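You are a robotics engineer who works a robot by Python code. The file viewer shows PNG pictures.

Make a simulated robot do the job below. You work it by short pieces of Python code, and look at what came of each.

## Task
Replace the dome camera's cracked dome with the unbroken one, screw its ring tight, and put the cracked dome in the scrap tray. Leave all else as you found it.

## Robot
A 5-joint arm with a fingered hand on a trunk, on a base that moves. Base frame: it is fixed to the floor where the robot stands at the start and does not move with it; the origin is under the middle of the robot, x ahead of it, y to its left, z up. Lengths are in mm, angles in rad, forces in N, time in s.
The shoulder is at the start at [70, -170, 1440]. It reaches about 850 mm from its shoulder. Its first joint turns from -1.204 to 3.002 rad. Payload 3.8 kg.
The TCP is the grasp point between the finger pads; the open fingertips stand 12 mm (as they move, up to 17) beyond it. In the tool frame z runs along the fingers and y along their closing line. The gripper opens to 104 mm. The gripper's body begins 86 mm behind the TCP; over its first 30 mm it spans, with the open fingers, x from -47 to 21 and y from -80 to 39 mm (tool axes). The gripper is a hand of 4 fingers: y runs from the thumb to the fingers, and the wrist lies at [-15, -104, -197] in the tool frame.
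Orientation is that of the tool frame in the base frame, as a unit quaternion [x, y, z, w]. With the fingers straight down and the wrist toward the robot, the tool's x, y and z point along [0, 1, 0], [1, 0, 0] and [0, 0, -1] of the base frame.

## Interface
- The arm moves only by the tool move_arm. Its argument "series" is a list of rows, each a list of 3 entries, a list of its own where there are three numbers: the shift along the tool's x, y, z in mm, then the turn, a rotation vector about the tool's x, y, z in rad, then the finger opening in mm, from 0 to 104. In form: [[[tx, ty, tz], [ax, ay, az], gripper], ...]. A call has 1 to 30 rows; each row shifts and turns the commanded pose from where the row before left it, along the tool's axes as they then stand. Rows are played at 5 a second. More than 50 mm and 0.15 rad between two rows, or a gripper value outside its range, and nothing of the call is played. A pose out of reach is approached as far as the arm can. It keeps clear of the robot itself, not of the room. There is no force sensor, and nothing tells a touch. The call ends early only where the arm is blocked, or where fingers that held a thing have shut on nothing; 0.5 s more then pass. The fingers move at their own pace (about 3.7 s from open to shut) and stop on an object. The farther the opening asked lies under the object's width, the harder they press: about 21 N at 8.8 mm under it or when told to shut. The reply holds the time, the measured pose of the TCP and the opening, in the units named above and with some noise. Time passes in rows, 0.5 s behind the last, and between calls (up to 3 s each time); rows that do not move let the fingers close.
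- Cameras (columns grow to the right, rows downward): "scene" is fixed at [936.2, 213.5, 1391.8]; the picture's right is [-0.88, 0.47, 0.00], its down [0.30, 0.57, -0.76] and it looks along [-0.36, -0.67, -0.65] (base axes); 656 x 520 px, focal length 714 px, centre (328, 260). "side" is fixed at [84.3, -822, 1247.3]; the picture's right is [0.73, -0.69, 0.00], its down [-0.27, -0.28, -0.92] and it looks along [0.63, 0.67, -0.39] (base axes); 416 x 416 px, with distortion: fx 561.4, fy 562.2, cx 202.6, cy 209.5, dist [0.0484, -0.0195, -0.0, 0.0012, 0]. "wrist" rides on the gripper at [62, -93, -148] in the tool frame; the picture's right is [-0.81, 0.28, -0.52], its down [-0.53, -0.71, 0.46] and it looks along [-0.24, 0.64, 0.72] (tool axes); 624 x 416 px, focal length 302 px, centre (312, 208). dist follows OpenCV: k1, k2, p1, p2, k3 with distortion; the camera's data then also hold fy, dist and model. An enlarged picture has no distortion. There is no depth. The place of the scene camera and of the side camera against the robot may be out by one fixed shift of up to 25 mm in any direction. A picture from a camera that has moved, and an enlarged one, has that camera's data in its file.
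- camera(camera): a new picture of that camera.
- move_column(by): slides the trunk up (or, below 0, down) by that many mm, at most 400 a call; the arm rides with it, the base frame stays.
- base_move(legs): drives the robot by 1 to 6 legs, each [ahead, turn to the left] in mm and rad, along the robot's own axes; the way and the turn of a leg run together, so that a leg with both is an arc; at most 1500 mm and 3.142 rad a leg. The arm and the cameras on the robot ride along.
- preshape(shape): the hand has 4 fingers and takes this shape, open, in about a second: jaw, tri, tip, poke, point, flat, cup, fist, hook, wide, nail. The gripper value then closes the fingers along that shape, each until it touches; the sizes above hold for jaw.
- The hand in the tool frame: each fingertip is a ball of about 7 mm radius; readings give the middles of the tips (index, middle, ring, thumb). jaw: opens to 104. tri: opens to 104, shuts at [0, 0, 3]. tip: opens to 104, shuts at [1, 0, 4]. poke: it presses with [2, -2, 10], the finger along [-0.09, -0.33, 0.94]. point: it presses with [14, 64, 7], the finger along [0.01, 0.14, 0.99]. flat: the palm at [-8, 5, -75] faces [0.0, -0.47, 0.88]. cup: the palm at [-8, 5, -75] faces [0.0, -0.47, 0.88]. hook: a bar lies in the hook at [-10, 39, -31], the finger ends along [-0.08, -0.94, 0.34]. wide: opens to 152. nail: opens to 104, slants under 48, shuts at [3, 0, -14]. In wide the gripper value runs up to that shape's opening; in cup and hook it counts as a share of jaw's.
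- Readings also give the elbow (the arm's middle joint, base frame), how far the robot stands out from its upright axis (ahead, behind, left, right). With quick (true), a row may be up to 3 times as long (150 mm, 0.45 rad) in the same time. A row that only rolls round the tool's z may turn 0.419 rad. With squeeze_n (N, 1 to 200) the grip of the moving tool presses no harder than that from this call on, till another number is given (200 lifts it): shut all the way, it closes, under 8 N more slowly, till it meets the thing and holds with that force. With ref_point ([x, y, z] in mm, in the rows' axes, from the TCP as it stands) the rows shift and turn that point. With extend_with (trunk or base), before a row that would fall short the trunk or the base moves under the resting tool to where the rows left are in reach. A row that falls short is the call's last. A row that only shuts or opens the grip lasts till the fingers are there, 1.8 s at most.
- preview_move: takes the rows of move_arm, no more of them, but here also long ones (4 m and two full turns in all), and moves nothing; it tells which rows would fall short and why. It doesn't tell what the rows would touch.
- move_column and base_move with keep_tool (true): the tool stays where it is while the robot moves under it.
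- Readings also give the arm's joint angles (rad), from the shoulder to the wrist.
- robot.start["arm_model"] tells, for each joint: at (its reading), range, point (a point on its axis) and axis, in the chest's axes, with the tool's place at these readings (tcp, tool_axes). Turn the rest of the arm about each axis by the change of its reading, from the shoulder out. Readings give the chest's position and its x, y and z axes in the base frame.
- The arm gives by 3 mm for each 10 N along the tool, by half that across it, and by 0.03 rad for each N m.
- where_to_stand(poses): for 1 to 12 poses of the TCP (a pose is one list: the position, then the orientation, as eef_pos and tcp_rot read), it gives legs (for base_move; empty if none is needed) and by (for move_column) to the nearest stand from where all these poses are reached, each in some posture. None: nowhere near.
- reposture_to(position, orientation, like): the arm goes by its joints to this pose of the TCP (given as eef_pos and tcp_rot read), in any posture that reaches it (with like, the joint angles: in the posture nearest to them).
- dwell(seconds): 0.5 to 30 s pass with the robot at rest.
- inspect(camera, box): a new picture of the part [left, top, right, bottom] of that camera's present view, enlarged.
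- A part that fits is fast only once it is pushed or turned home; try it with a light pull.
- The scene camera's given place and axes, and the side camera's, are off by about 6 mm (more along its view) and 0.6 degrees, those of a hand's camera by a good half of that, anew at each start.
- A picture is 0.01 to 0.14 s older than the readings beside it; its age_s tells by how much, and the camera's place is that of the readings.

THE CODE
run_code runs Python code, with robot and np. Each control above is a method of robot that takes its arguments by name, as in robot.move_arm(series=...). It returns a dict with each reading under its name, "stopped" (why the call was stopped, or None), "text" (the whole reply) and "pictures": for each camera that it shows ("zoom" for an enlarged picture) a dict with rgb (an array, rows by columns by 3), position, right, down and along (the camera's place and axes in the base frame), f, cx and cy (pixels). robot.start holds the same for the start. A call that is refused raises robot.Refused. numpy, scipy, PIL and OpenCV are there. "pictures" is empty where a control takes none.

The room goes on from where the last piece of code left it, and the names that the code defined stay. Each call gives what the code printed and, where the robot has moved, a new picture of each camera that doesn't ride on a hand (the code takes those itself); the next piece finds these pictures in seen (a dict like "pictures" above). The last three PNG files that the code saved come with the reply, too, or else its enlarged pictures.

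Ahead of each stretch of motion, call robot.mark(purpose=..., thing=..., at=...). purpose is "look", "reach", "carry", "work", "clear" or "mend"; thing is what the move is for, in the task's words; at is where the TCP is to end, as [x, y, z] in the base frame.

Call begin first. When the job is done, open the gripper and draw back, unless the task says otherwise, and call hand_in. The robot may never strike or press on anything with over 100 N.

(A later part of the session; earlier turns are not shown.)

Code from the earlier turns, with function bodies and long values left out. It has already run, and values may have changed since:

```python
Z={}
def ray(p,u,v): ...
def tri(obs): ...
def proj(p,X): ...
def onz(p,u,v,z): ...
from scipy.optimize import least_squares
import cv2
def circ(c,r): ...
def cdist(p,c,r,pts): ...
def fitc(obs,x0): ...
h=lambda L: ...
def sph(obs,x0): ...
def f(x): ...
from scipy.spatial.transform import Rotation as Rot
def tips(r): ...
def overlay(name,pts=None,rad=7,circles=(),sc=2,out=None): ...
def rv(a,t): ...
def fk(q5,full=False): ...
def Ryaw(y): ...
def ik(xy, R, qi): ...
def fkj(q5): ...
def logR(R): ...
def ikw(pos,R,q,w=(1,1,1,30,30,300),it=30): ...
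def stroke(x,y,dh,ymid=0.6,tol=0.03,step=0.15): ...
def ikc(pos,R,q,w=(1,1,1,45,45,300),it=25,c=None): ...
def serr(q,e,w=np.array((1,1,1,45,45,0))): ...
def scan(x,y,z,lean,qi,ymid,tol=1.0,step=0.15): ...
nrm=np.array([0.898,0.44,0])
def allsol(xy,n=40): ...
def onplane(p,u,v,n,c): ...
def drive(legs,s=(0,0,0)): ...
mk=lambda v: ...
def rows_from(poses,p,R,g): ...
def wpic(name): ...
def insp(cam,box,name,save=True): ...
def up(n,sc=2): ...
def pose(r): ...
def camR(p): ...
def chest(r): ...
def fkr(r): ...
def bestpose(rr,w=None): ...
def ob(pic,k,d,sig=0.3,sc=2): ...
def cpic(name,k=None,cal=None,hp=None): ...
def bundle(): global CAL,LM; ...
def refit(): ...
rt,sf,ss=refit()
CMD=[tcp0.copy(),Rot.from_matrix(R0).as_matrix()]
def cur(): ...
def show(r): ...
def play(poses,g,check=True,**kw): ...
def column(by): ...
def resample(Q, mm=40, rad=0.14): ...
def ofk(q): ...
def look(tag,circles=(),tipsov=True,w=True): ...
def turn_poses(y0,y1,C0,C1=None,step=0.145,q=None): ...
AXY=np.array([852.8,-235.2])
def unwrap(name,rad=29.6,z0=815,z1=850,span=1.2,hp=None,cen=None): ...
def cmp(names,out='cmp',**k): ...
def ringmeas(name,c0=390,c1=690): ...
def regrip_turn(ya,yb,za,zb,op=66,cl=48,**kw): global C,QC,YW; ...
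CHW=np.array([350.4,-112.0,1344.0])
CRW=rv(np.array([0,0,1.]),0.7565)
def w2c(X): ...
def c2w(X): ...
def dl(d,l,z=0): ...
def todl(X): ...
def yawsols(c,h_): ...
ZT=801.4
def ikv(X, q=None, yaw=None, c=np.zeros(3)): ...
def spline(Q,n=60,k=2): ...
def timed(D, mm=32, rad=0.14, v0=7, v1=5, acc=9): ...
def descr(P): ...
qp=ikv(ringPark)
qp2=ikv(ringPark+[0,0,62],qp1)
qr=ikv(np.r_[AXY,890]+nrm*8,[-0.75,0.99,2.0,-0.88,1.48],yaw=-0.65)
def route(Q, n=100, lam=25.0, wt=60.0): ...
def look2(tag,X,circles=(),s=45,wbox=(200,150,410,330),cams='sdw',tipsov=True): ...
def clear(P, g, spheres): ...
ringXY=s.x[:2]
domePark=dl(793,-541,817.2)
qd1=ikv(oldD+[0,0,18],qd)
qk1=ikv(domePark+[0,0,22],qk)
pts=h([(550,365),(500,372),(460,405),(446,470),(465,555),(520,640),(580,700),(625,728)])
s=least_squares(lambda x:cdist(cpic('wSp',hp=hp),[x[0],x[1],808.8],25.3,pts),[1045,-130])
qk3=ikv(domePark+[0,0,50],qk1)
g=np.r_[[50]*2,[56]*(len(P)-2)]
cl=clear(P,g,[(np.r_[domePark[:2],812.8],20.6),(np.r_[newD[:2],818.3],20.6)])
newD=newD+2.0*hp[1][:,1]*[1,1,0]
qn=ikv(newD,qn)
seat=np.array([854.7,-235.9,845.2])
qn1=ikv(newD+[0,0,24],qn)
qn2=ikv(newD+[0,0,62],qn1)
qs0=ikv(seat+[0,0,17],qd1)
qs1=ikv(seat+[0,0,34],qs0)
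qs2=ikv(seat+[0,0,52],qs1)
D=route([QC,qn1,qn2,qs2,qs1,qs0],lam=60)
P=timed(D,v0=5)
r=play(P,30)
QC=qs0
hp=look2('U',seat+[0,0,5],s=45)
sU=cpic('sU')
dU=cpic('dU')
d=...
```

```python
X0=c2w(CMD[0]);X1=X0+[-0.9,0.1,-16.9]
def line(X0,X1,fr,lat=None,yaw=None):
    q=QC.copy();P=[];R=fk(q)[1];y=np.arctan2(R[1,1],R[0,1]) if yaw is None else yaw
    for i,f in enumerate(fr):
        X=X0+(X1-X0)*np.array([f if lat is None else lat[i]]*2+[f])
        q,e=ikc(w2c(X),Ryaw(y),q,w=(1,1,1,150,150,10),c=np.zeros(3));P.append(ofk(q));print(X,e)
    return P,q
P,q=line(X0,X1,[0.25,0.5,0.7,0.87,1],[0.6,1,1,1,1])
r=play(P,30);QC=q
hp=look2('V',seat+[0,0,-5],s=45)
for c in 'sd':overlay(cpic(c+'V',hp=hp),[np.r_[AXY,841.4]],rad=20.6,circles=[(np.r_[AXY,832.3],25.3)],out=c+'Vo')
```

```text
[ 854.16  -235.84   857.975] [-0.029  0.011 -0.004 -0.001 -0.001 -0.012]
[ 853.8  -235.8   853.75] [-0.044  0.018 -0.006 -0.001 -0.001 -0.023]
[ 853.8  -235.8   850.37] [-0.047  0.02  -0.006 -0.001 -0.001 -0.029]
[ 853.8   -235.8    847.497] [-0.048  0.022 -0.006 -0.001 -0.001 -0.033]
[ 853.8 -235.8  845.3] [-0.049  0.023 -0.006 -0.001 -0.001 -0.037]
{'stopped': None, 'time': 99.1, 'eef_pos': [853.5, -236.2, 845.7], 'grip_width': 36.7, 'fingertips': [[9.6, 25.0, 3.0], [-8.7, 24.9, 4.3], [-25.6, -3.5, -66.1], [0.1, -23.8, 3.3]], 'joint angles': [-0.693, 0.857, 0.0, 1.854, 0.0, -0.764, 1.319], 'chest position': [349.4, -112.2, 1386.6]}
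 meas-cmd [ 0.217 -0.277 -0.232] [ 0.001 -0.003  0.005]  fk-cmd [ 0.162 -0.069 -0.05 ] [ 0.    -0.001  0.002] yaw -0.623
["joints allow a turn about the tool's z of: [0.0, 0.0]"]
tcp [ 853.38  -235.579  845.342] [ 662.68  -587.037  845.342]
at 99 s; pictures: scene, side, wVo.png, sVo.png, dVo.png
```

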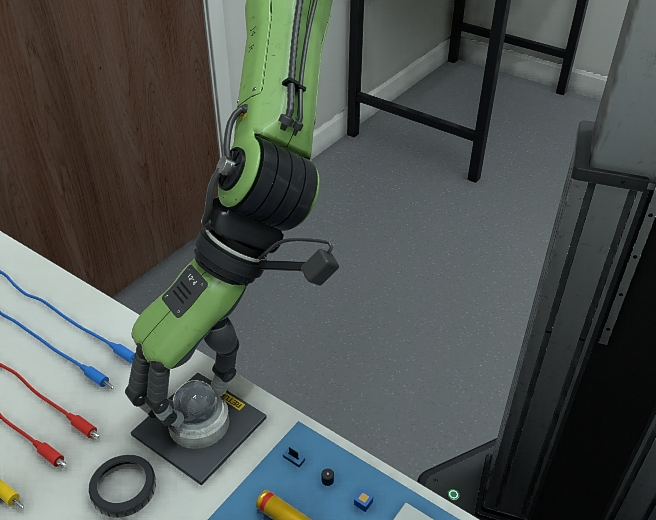

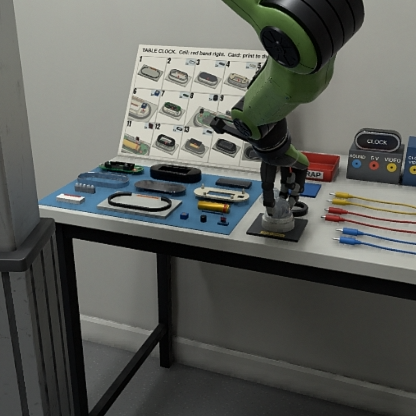

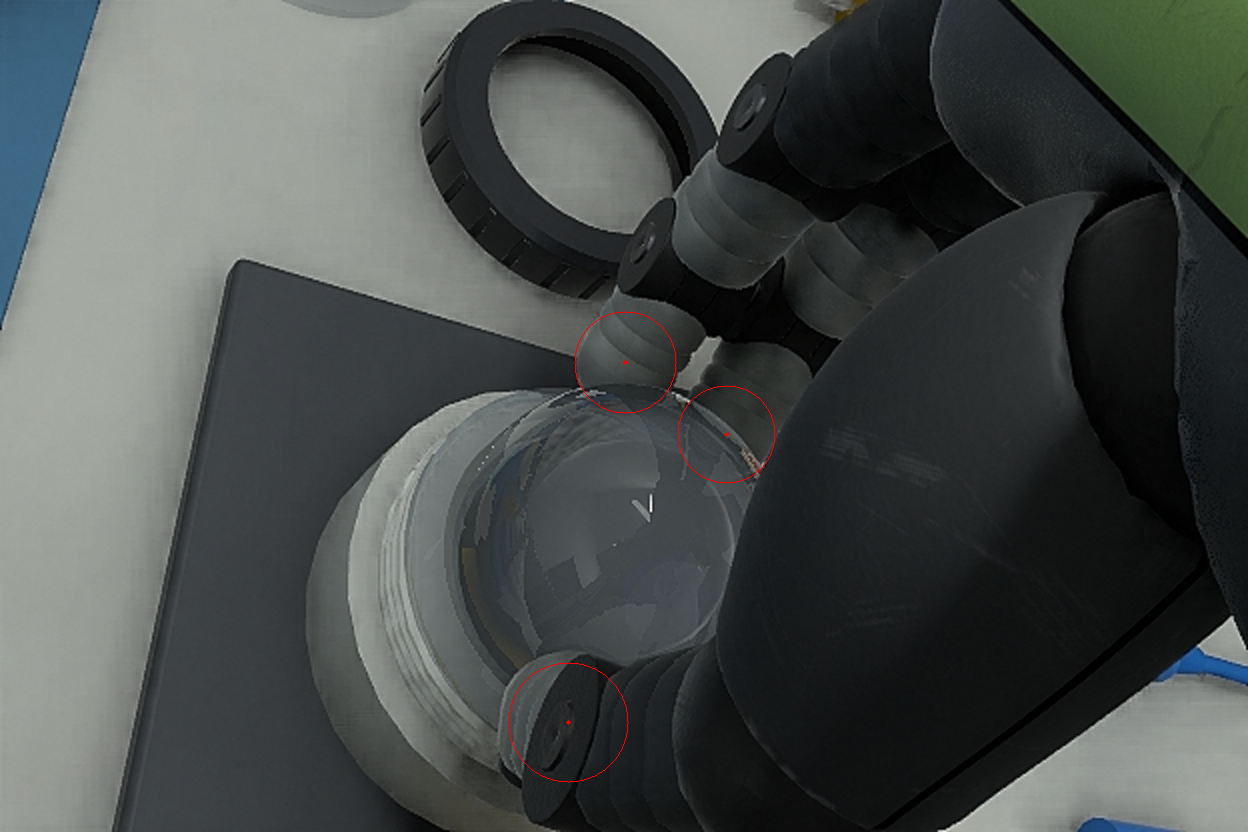

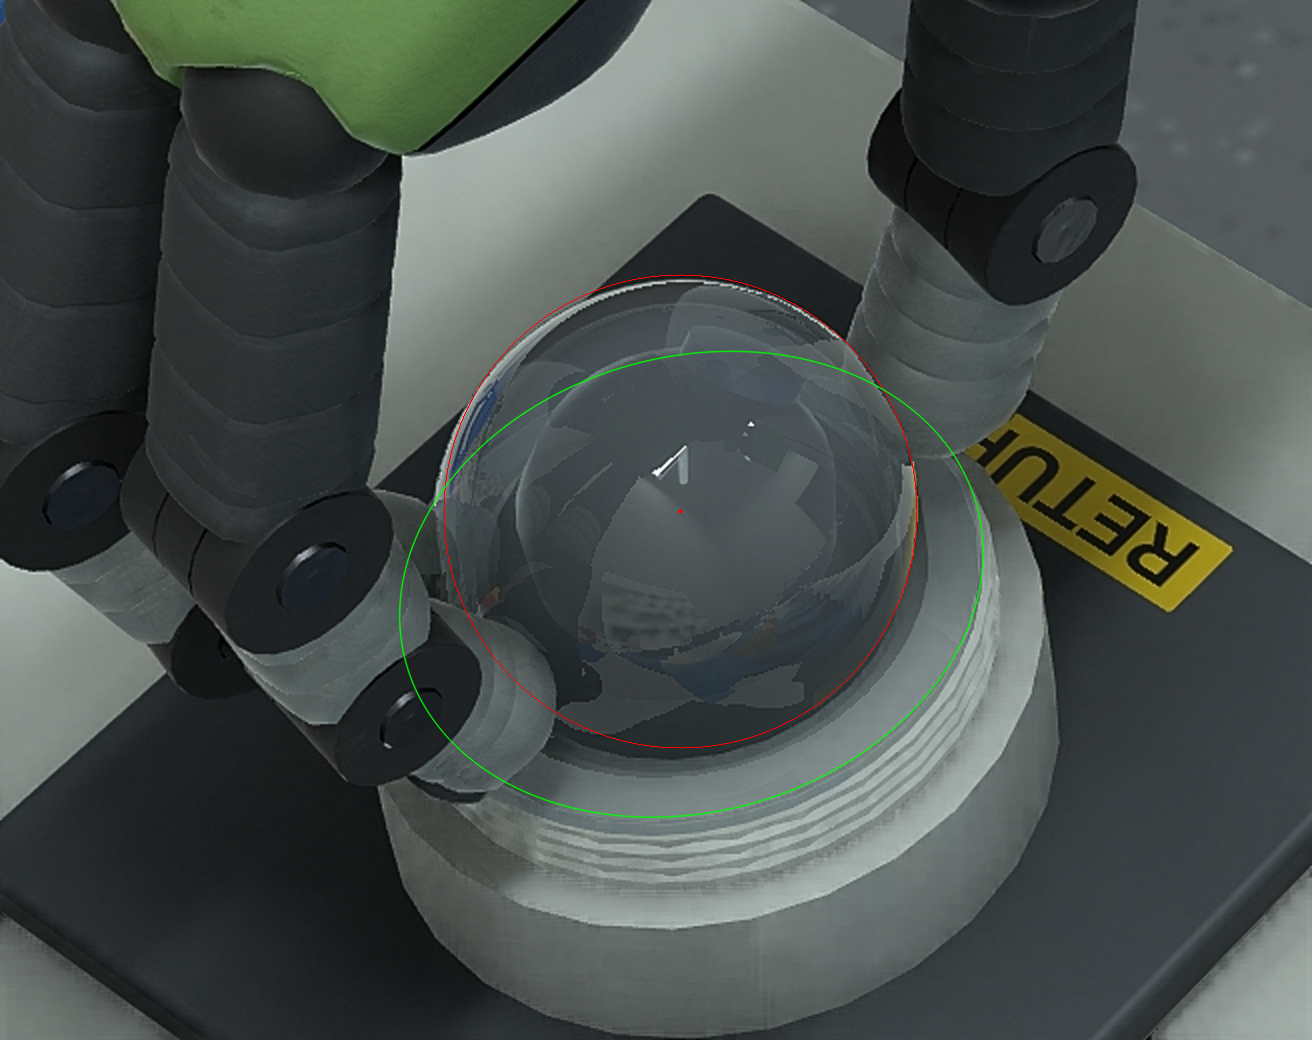

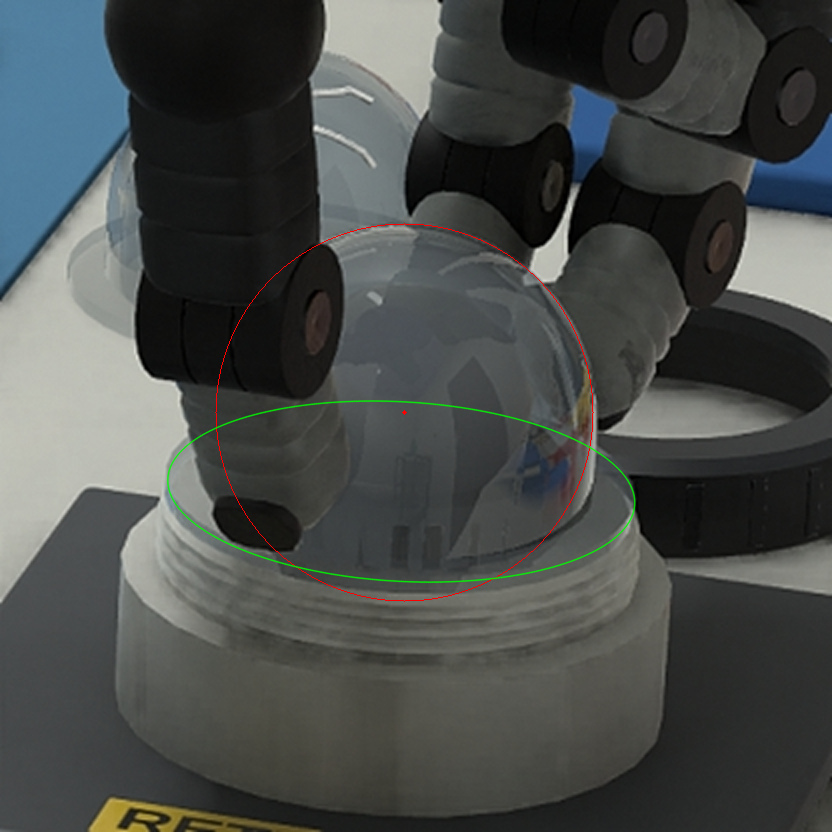

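```python
X0=c2w(CMD[0])
ringG=np.r_[ringXY+[0.6,-0.4],812.8]
qa1=ikv(X0+[0,0,22],QC);qa2=ikv(X0+[0,0,48],qa1)
qp=ikv(ringG,qp);qp1=ikv(ringG+[0,0,22],qp);qp3=ikv(ringG+[0,0,74],qp2)
D=route([QC,qa1,qa2,qp3,qp1,qp],lam=60);P=timed(D,v1=4);descr(P)
g=np.r_[[56]*2,np.linspace(60,70,4),[70]*(len(P)-6)]
cl=clear(P,g,[(np.r_[domePark[:2],812.8],20.6),(np.r_[AXY,841.4],20.6)]);print(np.array(cl));assert min(cl)>3.5
robot.mark(purpose='clear',thing="the unbroken dome",at=[852.8,-235.2,845.2])
r=play([tuple(CMD)],54)
robot.mark(purpose='reach',thing="the dome camera's ring",at=[float(v) for v in ringG])
r=play(P,g);QC=qp
hp=look2('W',ringG,s=60,circles=[(np.r_[ringXY,ZT+11.6],21.7)])
overlay(cpic('wW',hp=hp),circles=[(np.r_[hp[0][:2],ZT+11.6],21.7),(np.r_[hp[0][:2],ZT],29.6)],out='wWo')
```

```text
[ 663.  -587.5  855.8] yaw -0.64 tilt 0.002
[ 663.  -587.5  874.2] yaw -0.65 tilt 0.003
[ 671.7 -588.5  888.6] yaw -0.74 tilt 0.021
[ 685.7 -590.1  890.5] yaw -0.86 tilt 0.047
[ 699.6 -591.5  890.2] yaw -0.99 tilt 0.061
[ 713.5 -592.9  889.1] yaw -1.13 tilt 0.06
[ 728.4 -594.1  886.5] yaw -1.26 tilt 0.046
[ 748.1 -595.6  877. ] yaw -1.37 tilt 0.01
[ 754.7 -596.1  858.8] yaw -1.28 tilt 0.006
[ 754.7 -596.1  846.3] yaw -1.19 tilt 0.005
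[ 754.7 -596.1  835.1] yaw -1.11 tilt 0.004
[ 754.6 -596.   825.4] yaw -1.05 tilt 0.002
[ 754.6 -596.   817.8] yaw -1.01 tilt 0.001
[ 754.5 -596.   812.8] yaw -0.98 tilt 0.0
[ 8.3 17.4 23.5 20.2 20.4 25.6 35.5 49.3 46.1 40.8 38.3 38.  39.1 40.4]
{'stopped': None, 'time': 100.6, 'eef_pos': [853.7, -236.1, 845.7], 'grip_width': 53.1, 'fingertips': [[9.0, 34.4, 4.2], [-9.1, 34.4, 4.2], [-25.4, -6.5, -55.4], [0.5, -34.6, 3.7]], 'joint angles': [-0.691, 0.855, 0.0, 1.85, 0.0, -0.761, 1.316], 'chest position': [349.7, -112.2, 1386.5]}
 meas-cmd [ 0.287 -0.22  -0.025] [ 0.003 -0.003  0.005]  fk-cmd [ 0.341 -0.567 -0.798] [ 0.    -0.001  0.003] yaw -0.622
["joints allow a turn about the tool's z of: [0.0, 0.0]"]
{'stopped': None, 'time': 104.0, 'eef_pos': [937.9, -203.2, 812.5], 'grip_width': 68.0, 'fingertips': [[8.8, 42.4, 4.5], [-8.1, 42.3, 4.7], [-25.4, -6.5, -55.4], [0.1, -43.0, 2.9]], 'joint angles': [-0.25, 0.627, 0.0, 1.527, 0.0, -0.979, 1.23], 'chest position': [349.7, -112.3, 1386.5]}
 meas-cmd [-0.664  1.27  -0.662] [0.    0.004 0.005]  fk-cmd [-0.448 -0.61  -0.372] [-0.002  0.003  0.005] yaw -0.978
["joints allow a turn about the tool's z of: [0.0, 0.0]"]
tcp [ 938.553 -203.308  812.253] [ 753.365 -595.534  812.253]
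at 104 s; pictures: scene, side, sWo.png, dWo.png, wWo.png
```

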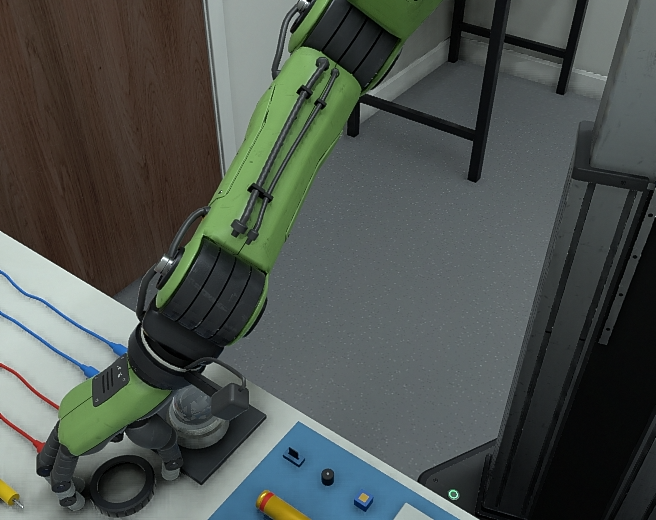

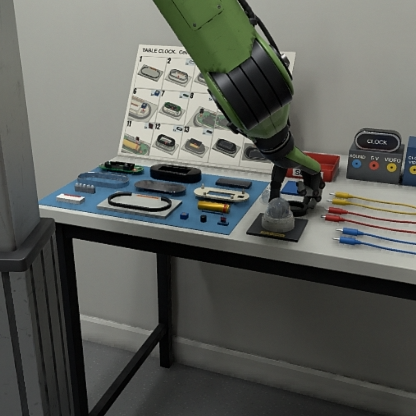

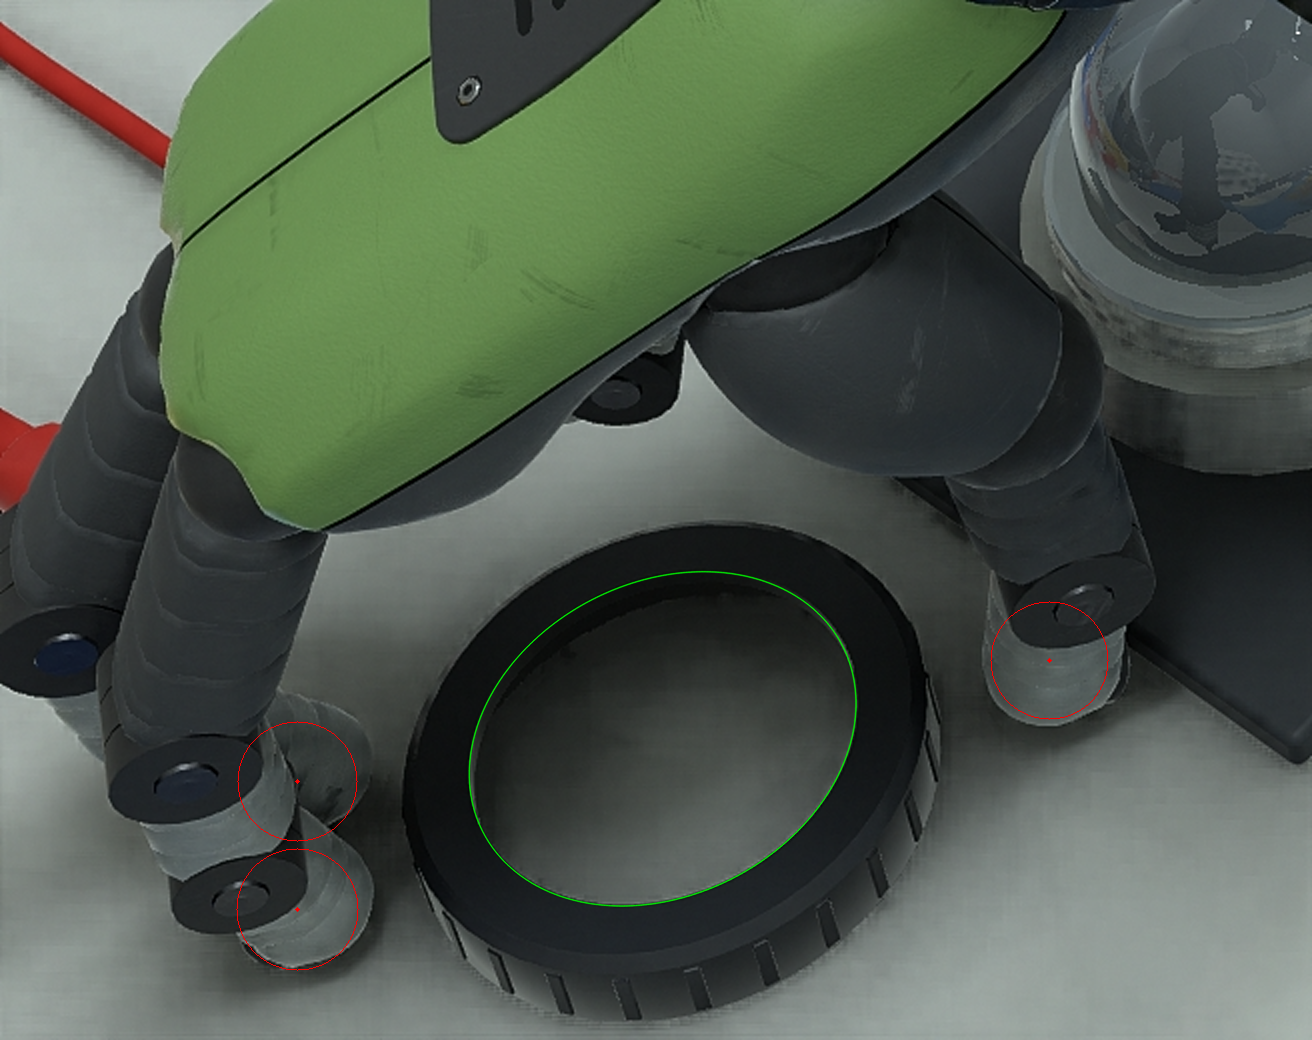

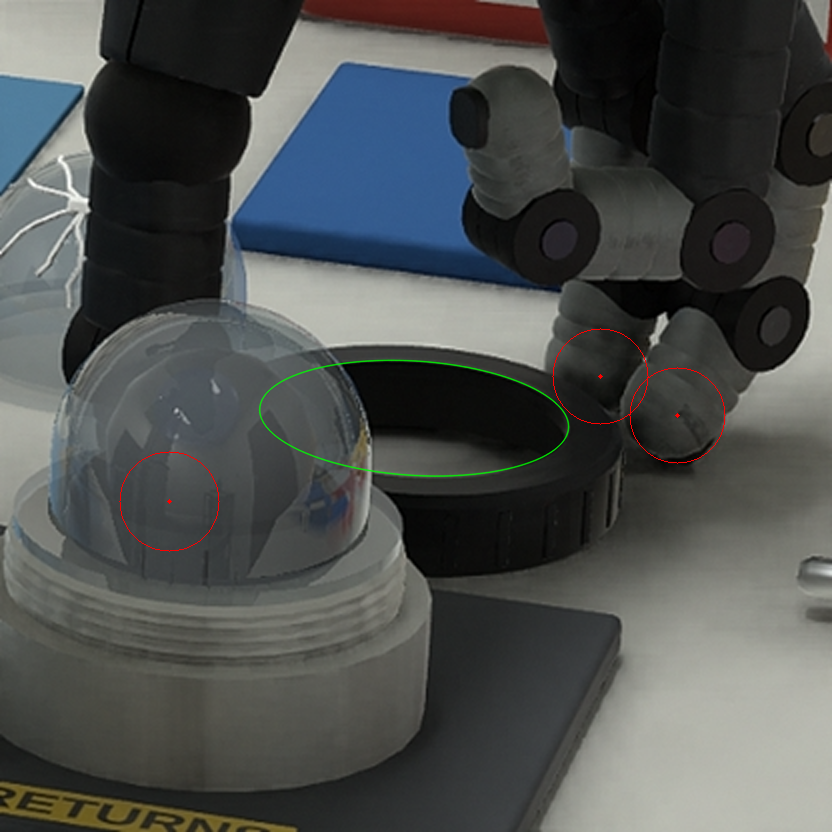

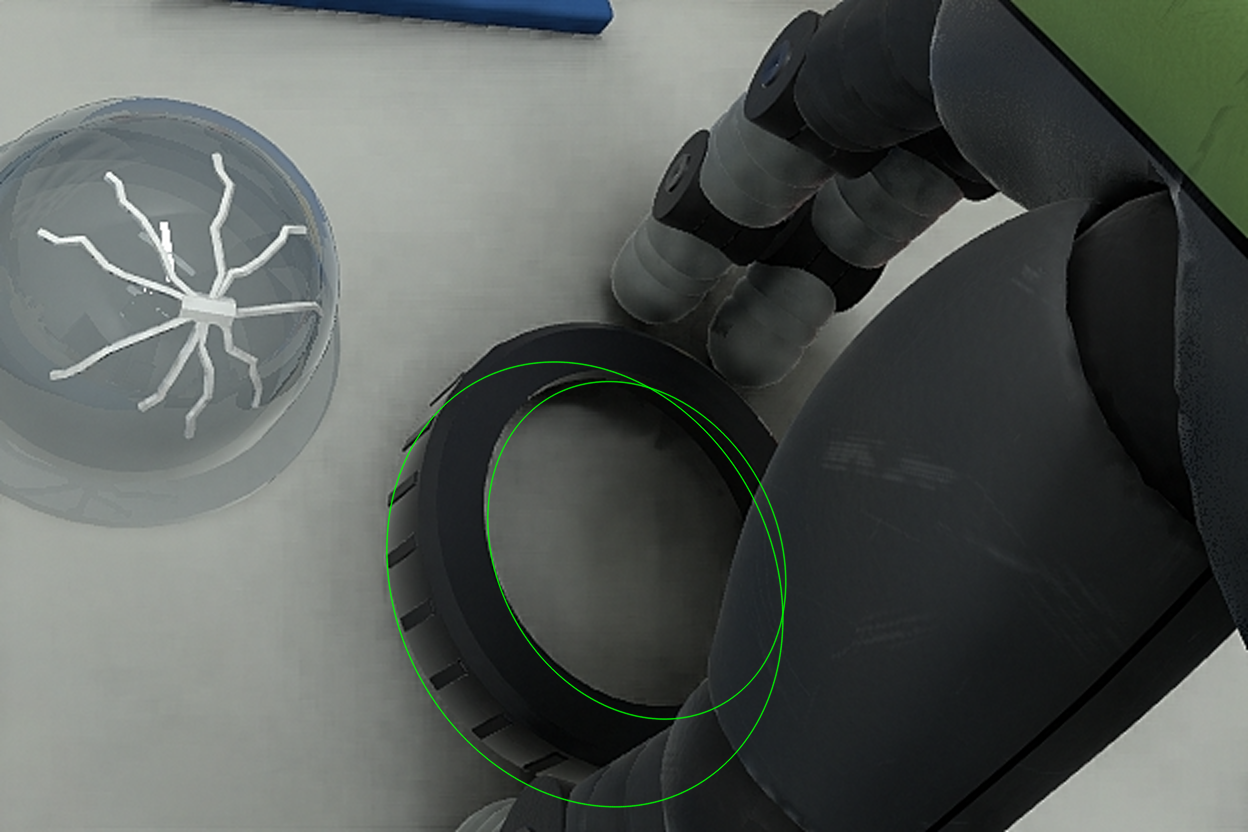

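```python
r=play([tuple(CMD)],46,squeeze_n=10)
hp=look2('X',ringG,s=60,circles=[(np.r_[ringXY,ZT+11.6],21.7)],cams='sd')
```

```text
{'stopped': None, 'time': 105.3, 'eef_pos': [938.0, -203.3, 812.5], 'grip_width': 51.8, 'fingertips': [[8.8, 33.2, 3.5], [-8.3, 33.2, 4.6], [-25.1, -7.0, -61.3], [-0.3, -35.3, 3.1]], 'joint angles': [-0.25, 0.627, 0.0, 1.527, 0.0, -0.979, 1.232], 'chest position': [349.8, -112.2, 1386.5]}
 meas-cmd [-0.801  1.124 -0.662] [-0.002  0.002  0.004]  fk-cmd [-0.377 -0.591 -0.355] [-0.002  0.002  0.003] yaw -0.979
["joints allow a turn about the tool's z of: [0.0, 0.0]"]
tcp [ 938.618 -203.339  812.262] [ 753.41  -595.59   812.262]
at 105 s; pictures: scene, side, sXo.png, dXo.png
```

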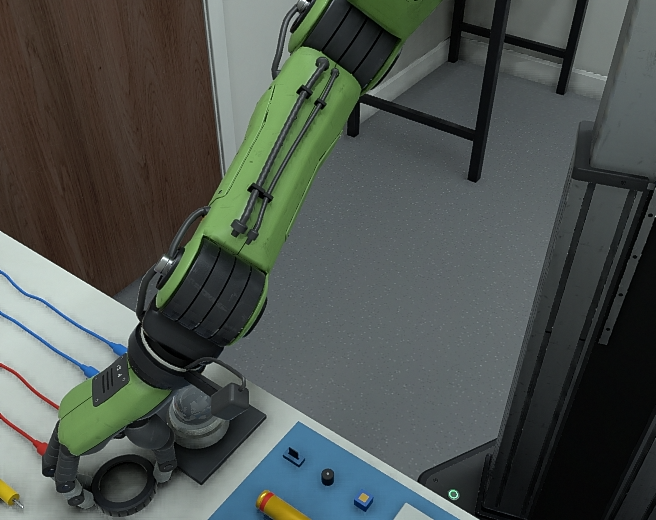

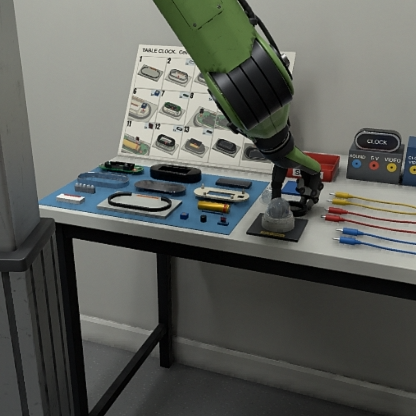

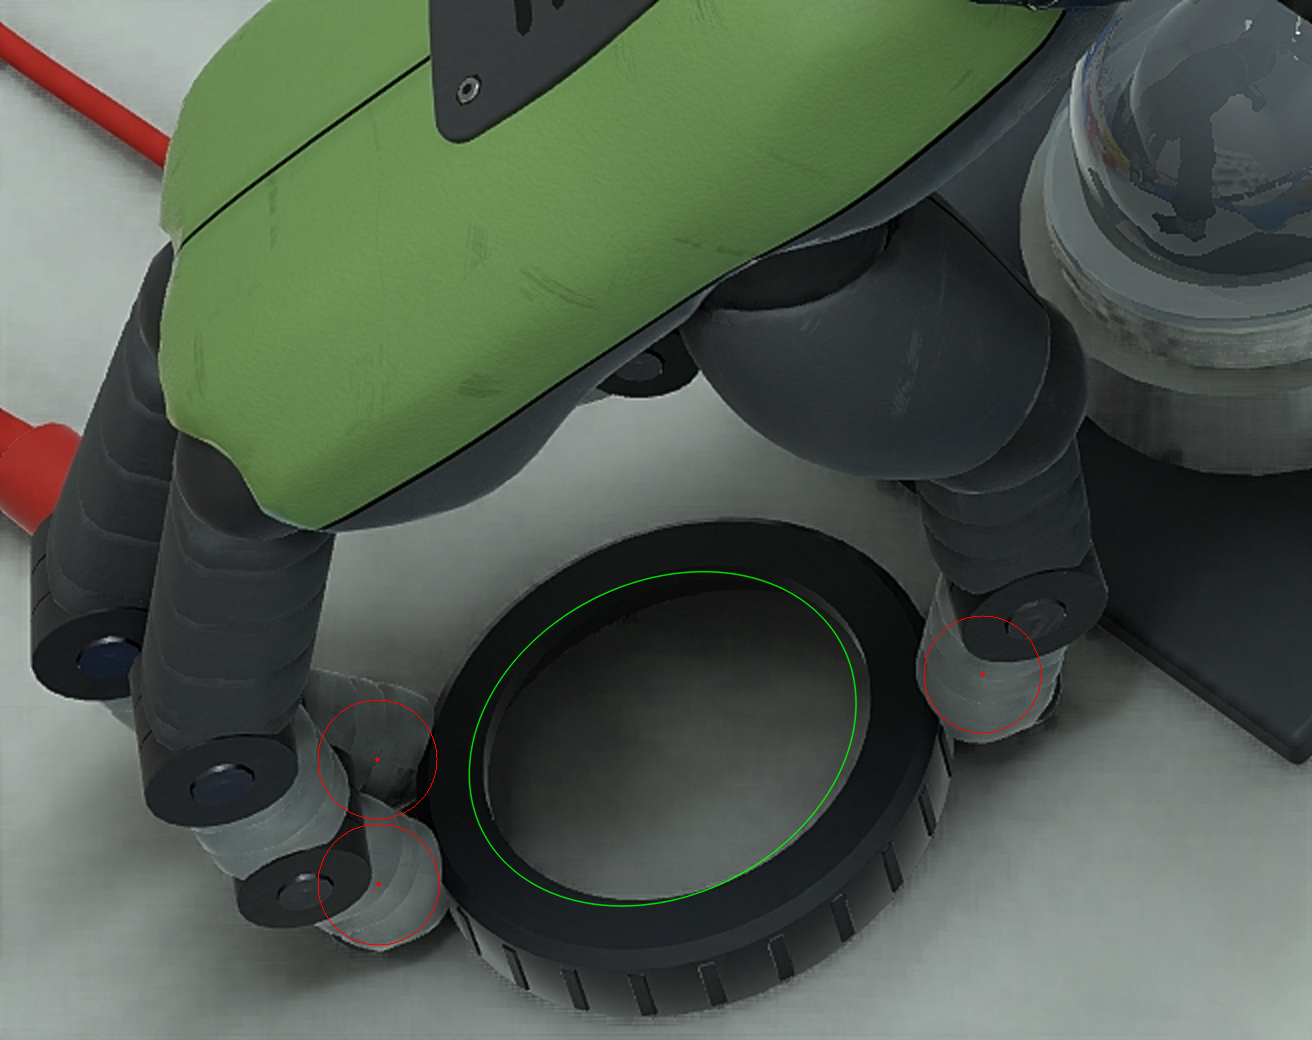

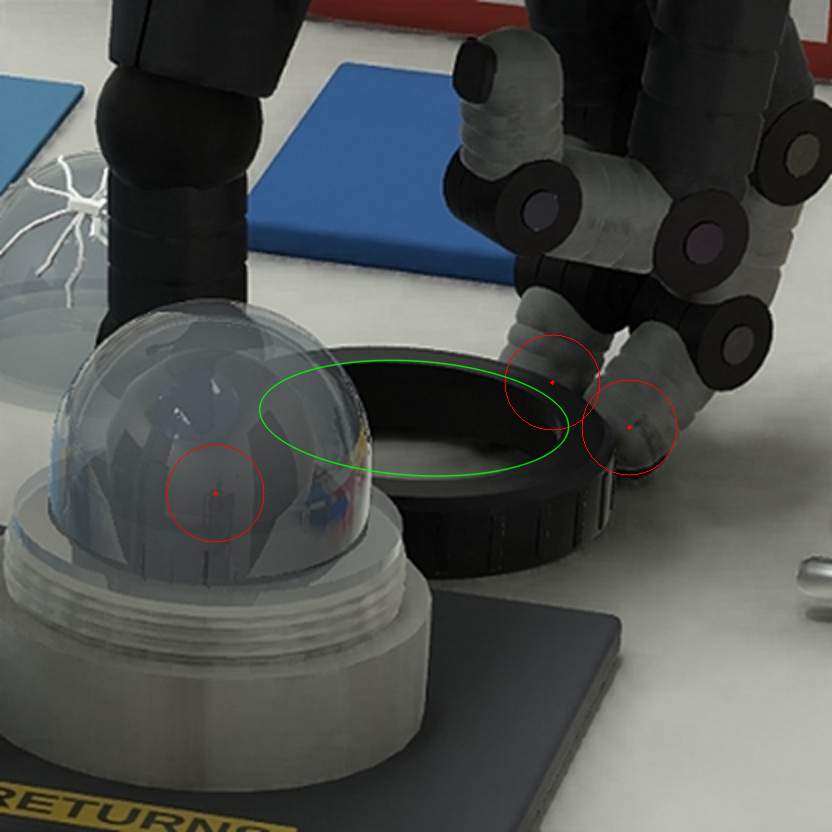

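```python
C=np.array([281.2,-435.0,-509.0]);YW=0.06
qe,e=ikc(C,Ryaw(YW),[-0.948,1.269,1.806,-0.184,1.205],w=(1,1,1,70,70,300));print(qe,e)
qp2=ikv(ringG+[0,0,70],qp2);qr=ikv(np.r_[AXY,892]+nrm*8,qr)
D=route([QC,qp1,qp2,qr,qe],lam=60);P=timed(D,v0=5);descr(P)
cl=clear(P,52,[(np.r_[domePark[:2],812.8],20.6),(np.r_[AXY,841.4],20.6)]);print(np.array(cl));assert min(cl)>5
robot.mark(purpose='carry',thing="the dome camera's ring",at=[852.8,-235.2,840.])
r=play(P,46);QC=qe
hp=look2('Y',np.r_[AXY,865],s=50)
for c in 'sdw':overlay(cpic(c+'Y',hp=hp),circles=[(np.r_[AXY,hp[0][2]-11],29.6),(np.r_[AXY,hp[0][2]+0.6],21.7)],out=c+'Yo')
```

```text
[-0.943  1.261  1.809 -0.2    1.213] [-0.109 -0.024  0.141 -0.    -0.005 -0.   ]
[ 754.6 -596.   820.5] yaw -1.02 tilt 0.001
[ 754.6 -596.1  833.6] yaw -1.1 tilt 0.003
[ 754.7 -596.1  850.4] yaw -1.21 tilt 0.005
[ 750.6 -595.7  871.6] yaw -1.33 tilt 0.007
[ 733.4 -594.2  882.5] yaw -1.21 tilt 0.047
[ 720.7 -592.9  885.6] yaw -1.08 tilt 0.065
[ 709.  -591.6  887.3] yaw -0.94 tilt 0.069
[ 698.7 -590.4  888.3] yaw -0.81 tilt 0.063
[ 689.9 -589.3  888.6] yaw -0.67 tilt 0.048
[ 682.5 -588.3  888.2] yaw -0.54 tilt 0.03
[ 676.4 -587.4  887.2] yaw -0.4 tilt 0.014
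[ 671.9 -586.7  885.9] yaw -0.28 tilt 0.011
[ 668.6 -586.4  884.6] yaw -0.18 tilt 0.015
[ 666.3 -586.2  883.5] yaw -0.09 tilt 0.016
[ 664.7 -586.3  882.7] yaw -0.02 tilt 0.013
[ 663.6 -586.3  882.2] yaw 0.03 tilt 0.009
[ 662.9 -586.5  881.9] yaw 0.06 tilt 0.005
[42.6 42.4 45.3 49.8 36.7 26.5 19.3 15.8 15.3 16.5 18.2 19.6 20.5 21.1
 21.5 21.7 21.8]
{'stopped': None, 'time': 109.2, 'eef_pos': [853.0, -235.4, 882.1], 'grip_width': 52.0, 'fingertips': [[8.8, 33.2, 3.5], [-8.3, 33.2, 4.6], [-24.9, -5.7, -65.3], [-0.3, -35.3, 3.1]], 'joint angles': [-0.944, 1.264, 0.0, 1.806, 0.0, -0.195, 1.218], 'chest position': [349.7, -112.3, 1386.5]}
 meas-cmd [ 0.176 -0.159 -0.131] [ 0.003  0.001 -0.004]  fk-cmd [ 0.04  -0.716  0.087] [ 0.002  0.001 -0.   ] yaw 0.06
["joints allow a turn about the tool's z of: [1.92, 0.0]"]
tcp [ 852.967 -235.663  881.927] [ 662.273 -586.931  881.927]
at 109 s; pictures: scene, side, sYo.png, dYo.png, wYo.png
```

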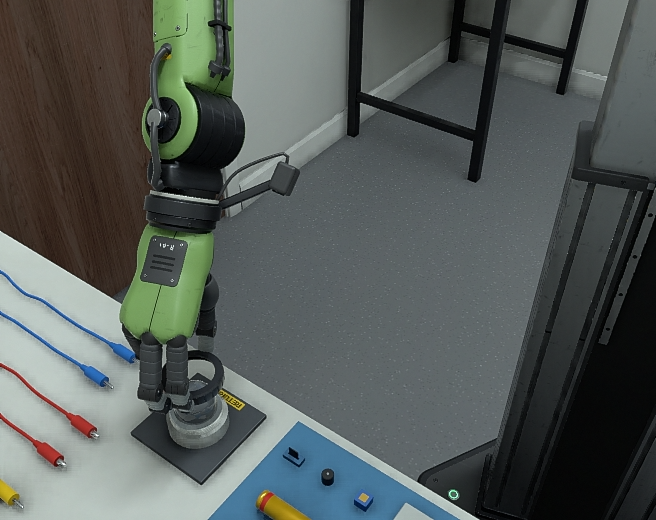

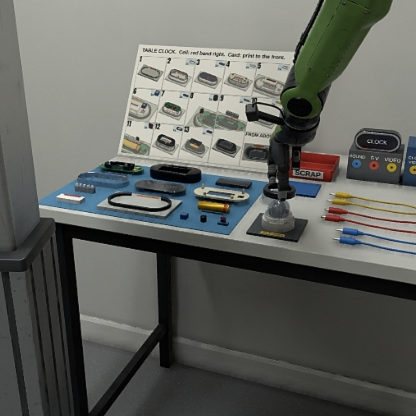

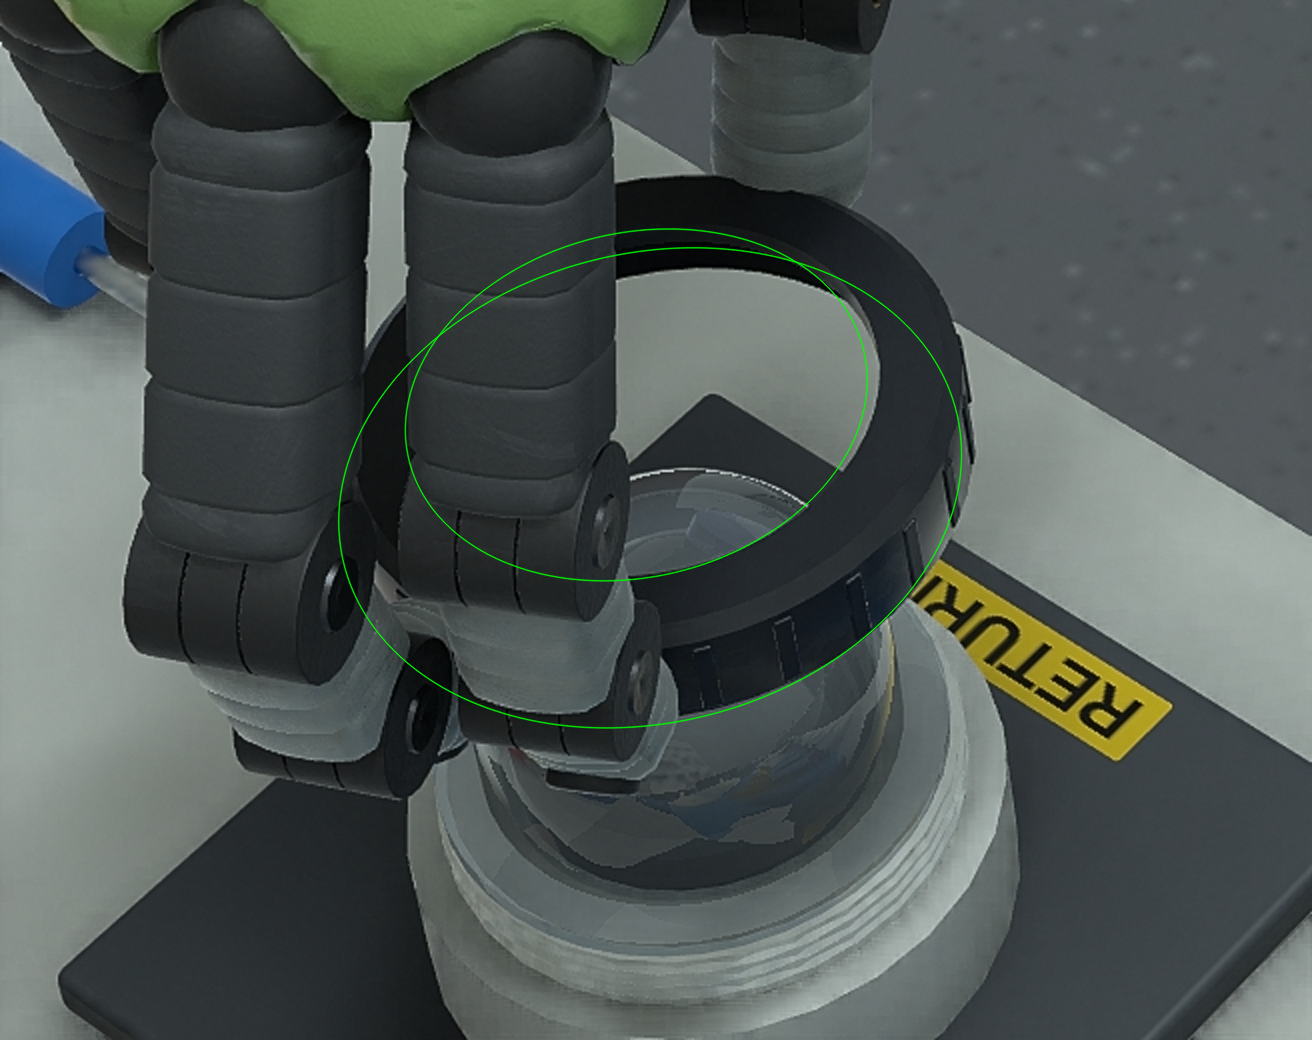

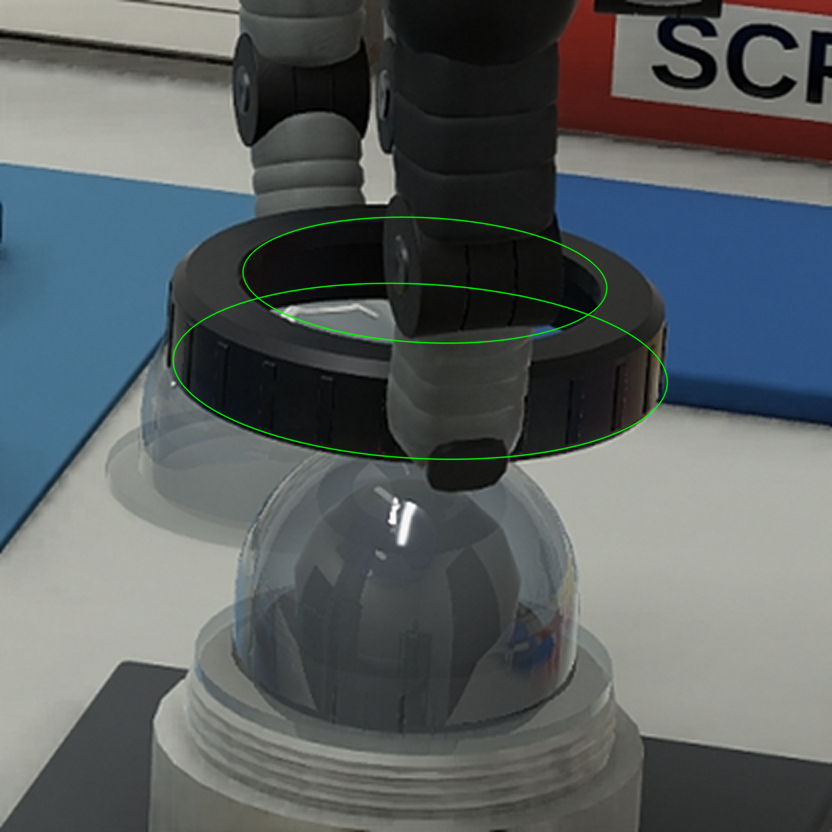

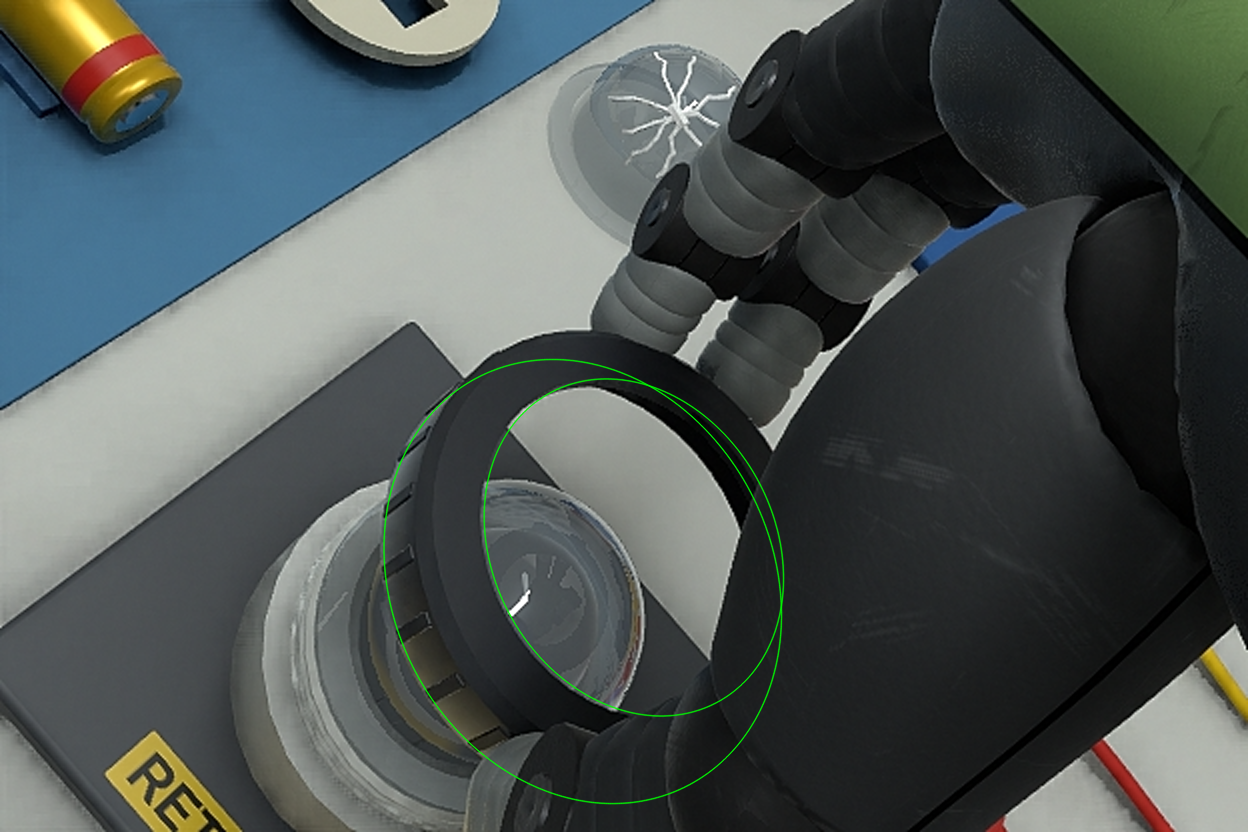

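```python
def cdist3(p,c,tilt,dz,r,pts):
    R=Rot.from_rotvec([tilt[0],tilt[1],0]).as_matrix();P=proj(p,c+circ([0,0,dz],r)@R.T);out=[]
    for q in pts:
        A=P[:-1];d=P[1:]-A;t=np.clip(((q-A)*d).sum(1)/(d*d).sum(1),0,1);out.append(np.min(np.linalg.norm(A+d*t[:,None]-q,axis=1)))
    return np.array(out)
sY=cpic('sY');dY=cpic('dY')
obs=[(sY,11.6,21.75,h([(632,576),(700,564),(760,539),(808,506),(843,468),(870,420),(880,370),(873,325)])),
     (sY,0,29.6,h([(680,716),(740,702),(800,678),(860,643),(910,598),(950,535)])),
     (dY,11.6,21.75,h([(238,272),(255,300),(300,324),(385,343),(535,337),(580,318),(602,290),(575,258),(300,229),(380,218)])),
     (dY,0,29.6,h([(172,375),(205,410),(270,441),(340,456),(400,461),(530,455),(600,440),(650,412)])),
     (dY,9.9,29.6,h([(172,285),(205,329),(270,359),(330,372),(385,378),(540,375),(610,358),(655,330)]))]
s=least_squares(lambda x:np.concatenate([cdist3(p,x[:3],x[3:],dz,rr,pts) for p,dz,rr,pts in obs]),[852,-235,871,0,0],x_scale=[1,1,1,.03,.03]);print(s.x,np.sqrt(np.mean(s.fun**2)))
ringNow=s.x.copy()
print('dome',sph([(sY,h([(630,474),(690,467),(750,478),(805,505)])),(dY,h([(236,590),(252,530),(300,472),(520,470),(560,520),(579,590)]))],[853,-236,841,20.6]))
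```

```text
[ 851.541 -235.426  870.968   -0.002    0.001] 0.7059889334073355
dome (array([ 853.261, -235.224,  840.368,   20.813]), np.float64(0.1635935423918719))
at 109 s; pictures: none, as the robot has not moved
```

```python
Ct=np.array([1.0,-0.6,5.]);C=CMD[0]+CMD[1]@Ct+CRW.T@np.array([1.3,0.2,0]);print(C)
q,e=ikc(C,Ryaw(YW-0.01),QC,w=(1,1,1,70,70,30));print(e)
r=play([ofk(q)],46);QC=q;YW=np.arctan2(CMD[1][1,1],CMD[1][0,1])
def shift_between(a,b,box):
    A=cv2.cvtColor(Z[a]['rgb'],cv2.COLOR_RGB2GRAY).astype(np.float32);B=cv2.cvtColor(Z[b]['rgb'],cv2.COLOR_RGB2GRAY).astype(np.float32)
    x0,y0,x1,y1=box;A=cv2.resize(A,None,fx=2,fy=2);B=cv2.resize(B,None,fx=2,fy=2)
    m=cv2.matchTemplate(B[y0-40:y1+40,x0-40:x1+40],A[y0:y1,x0:x1],cv2.TM_CCOEFF_NORMED);j=np.unravel_index(m.argmax(),m.shape);return np.array([j[1]-40,j[0]-40])/2
hp=look2('Z',np.r_[AXY,865],s=50)
ds_=shift_between('sY','sZ',(760,200,980,480));dd_=shift_between('dY','dZ',(165,215,380,400))
X=tri([(sY,*(proj(sY,ringNow[:3])+ds_)),(dY,*(proj(dY,ringNow[:3])+dd_))]);print(ds_,dd_,X)
for c in 'sd':overlay(cpic(c+'Z',hp=hp),circles=[(np.r_[AXY,X[0][2]],29.6),(np.r_[AXY,X[0][2]+11.6],21.7)],out=c+'Zo')
if np.linalg.norm(X[0][:2]-AXY)<0.7:
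    by=828.4-X[0][2];r=column(by);CHW[2]+=by;print(by)
    look('a',tipsov=False);cmp(['sJ','sL','sa']);print(ringmeas('sa',440,730))
```

```text
[ 281.732 -434.761 -509.137]
[-0.044 -0.009  0.056 -0.    -0.002 -0.002]
{'stopped': None, 'time': 109.9, 'eef_pos': [853.3, -235.4, 883.0], 'grip_width': 52.0, 'fingertips': [[8.8, 33.2, 3.5], [-8.3, 33.2, 4.6], [-24.9, -5.7, -65.3], [-0.3, -35.3, 3.1]], 'joint angles': [-0.946, 1.272, 0.0, 1.81, 0.0, -0.199, 1.229], 'chest position': [349.1, -111.3, 1384.6]}
 meas-cmd [-0.898 -0.761  2.756] [0.004 0.007 0.003]  fk-cmd [-0.051  0.513  1.384] [0.004 0.006 0.005] yaw 0.057
["joints allow a turn about the tool's z of: [1.92, 0.0]"]
tcp [ 853.116 -234.301  882.046] [ 663.006 -585.773  882.046]
[-3.   5.5] [-1.  -2.5] (array([ 852.524, -234.319,  871.053]), [0.0, 0.0])
at 110 s; pictures: scene, side, wZo.png, sZo.png, dZo.png
```

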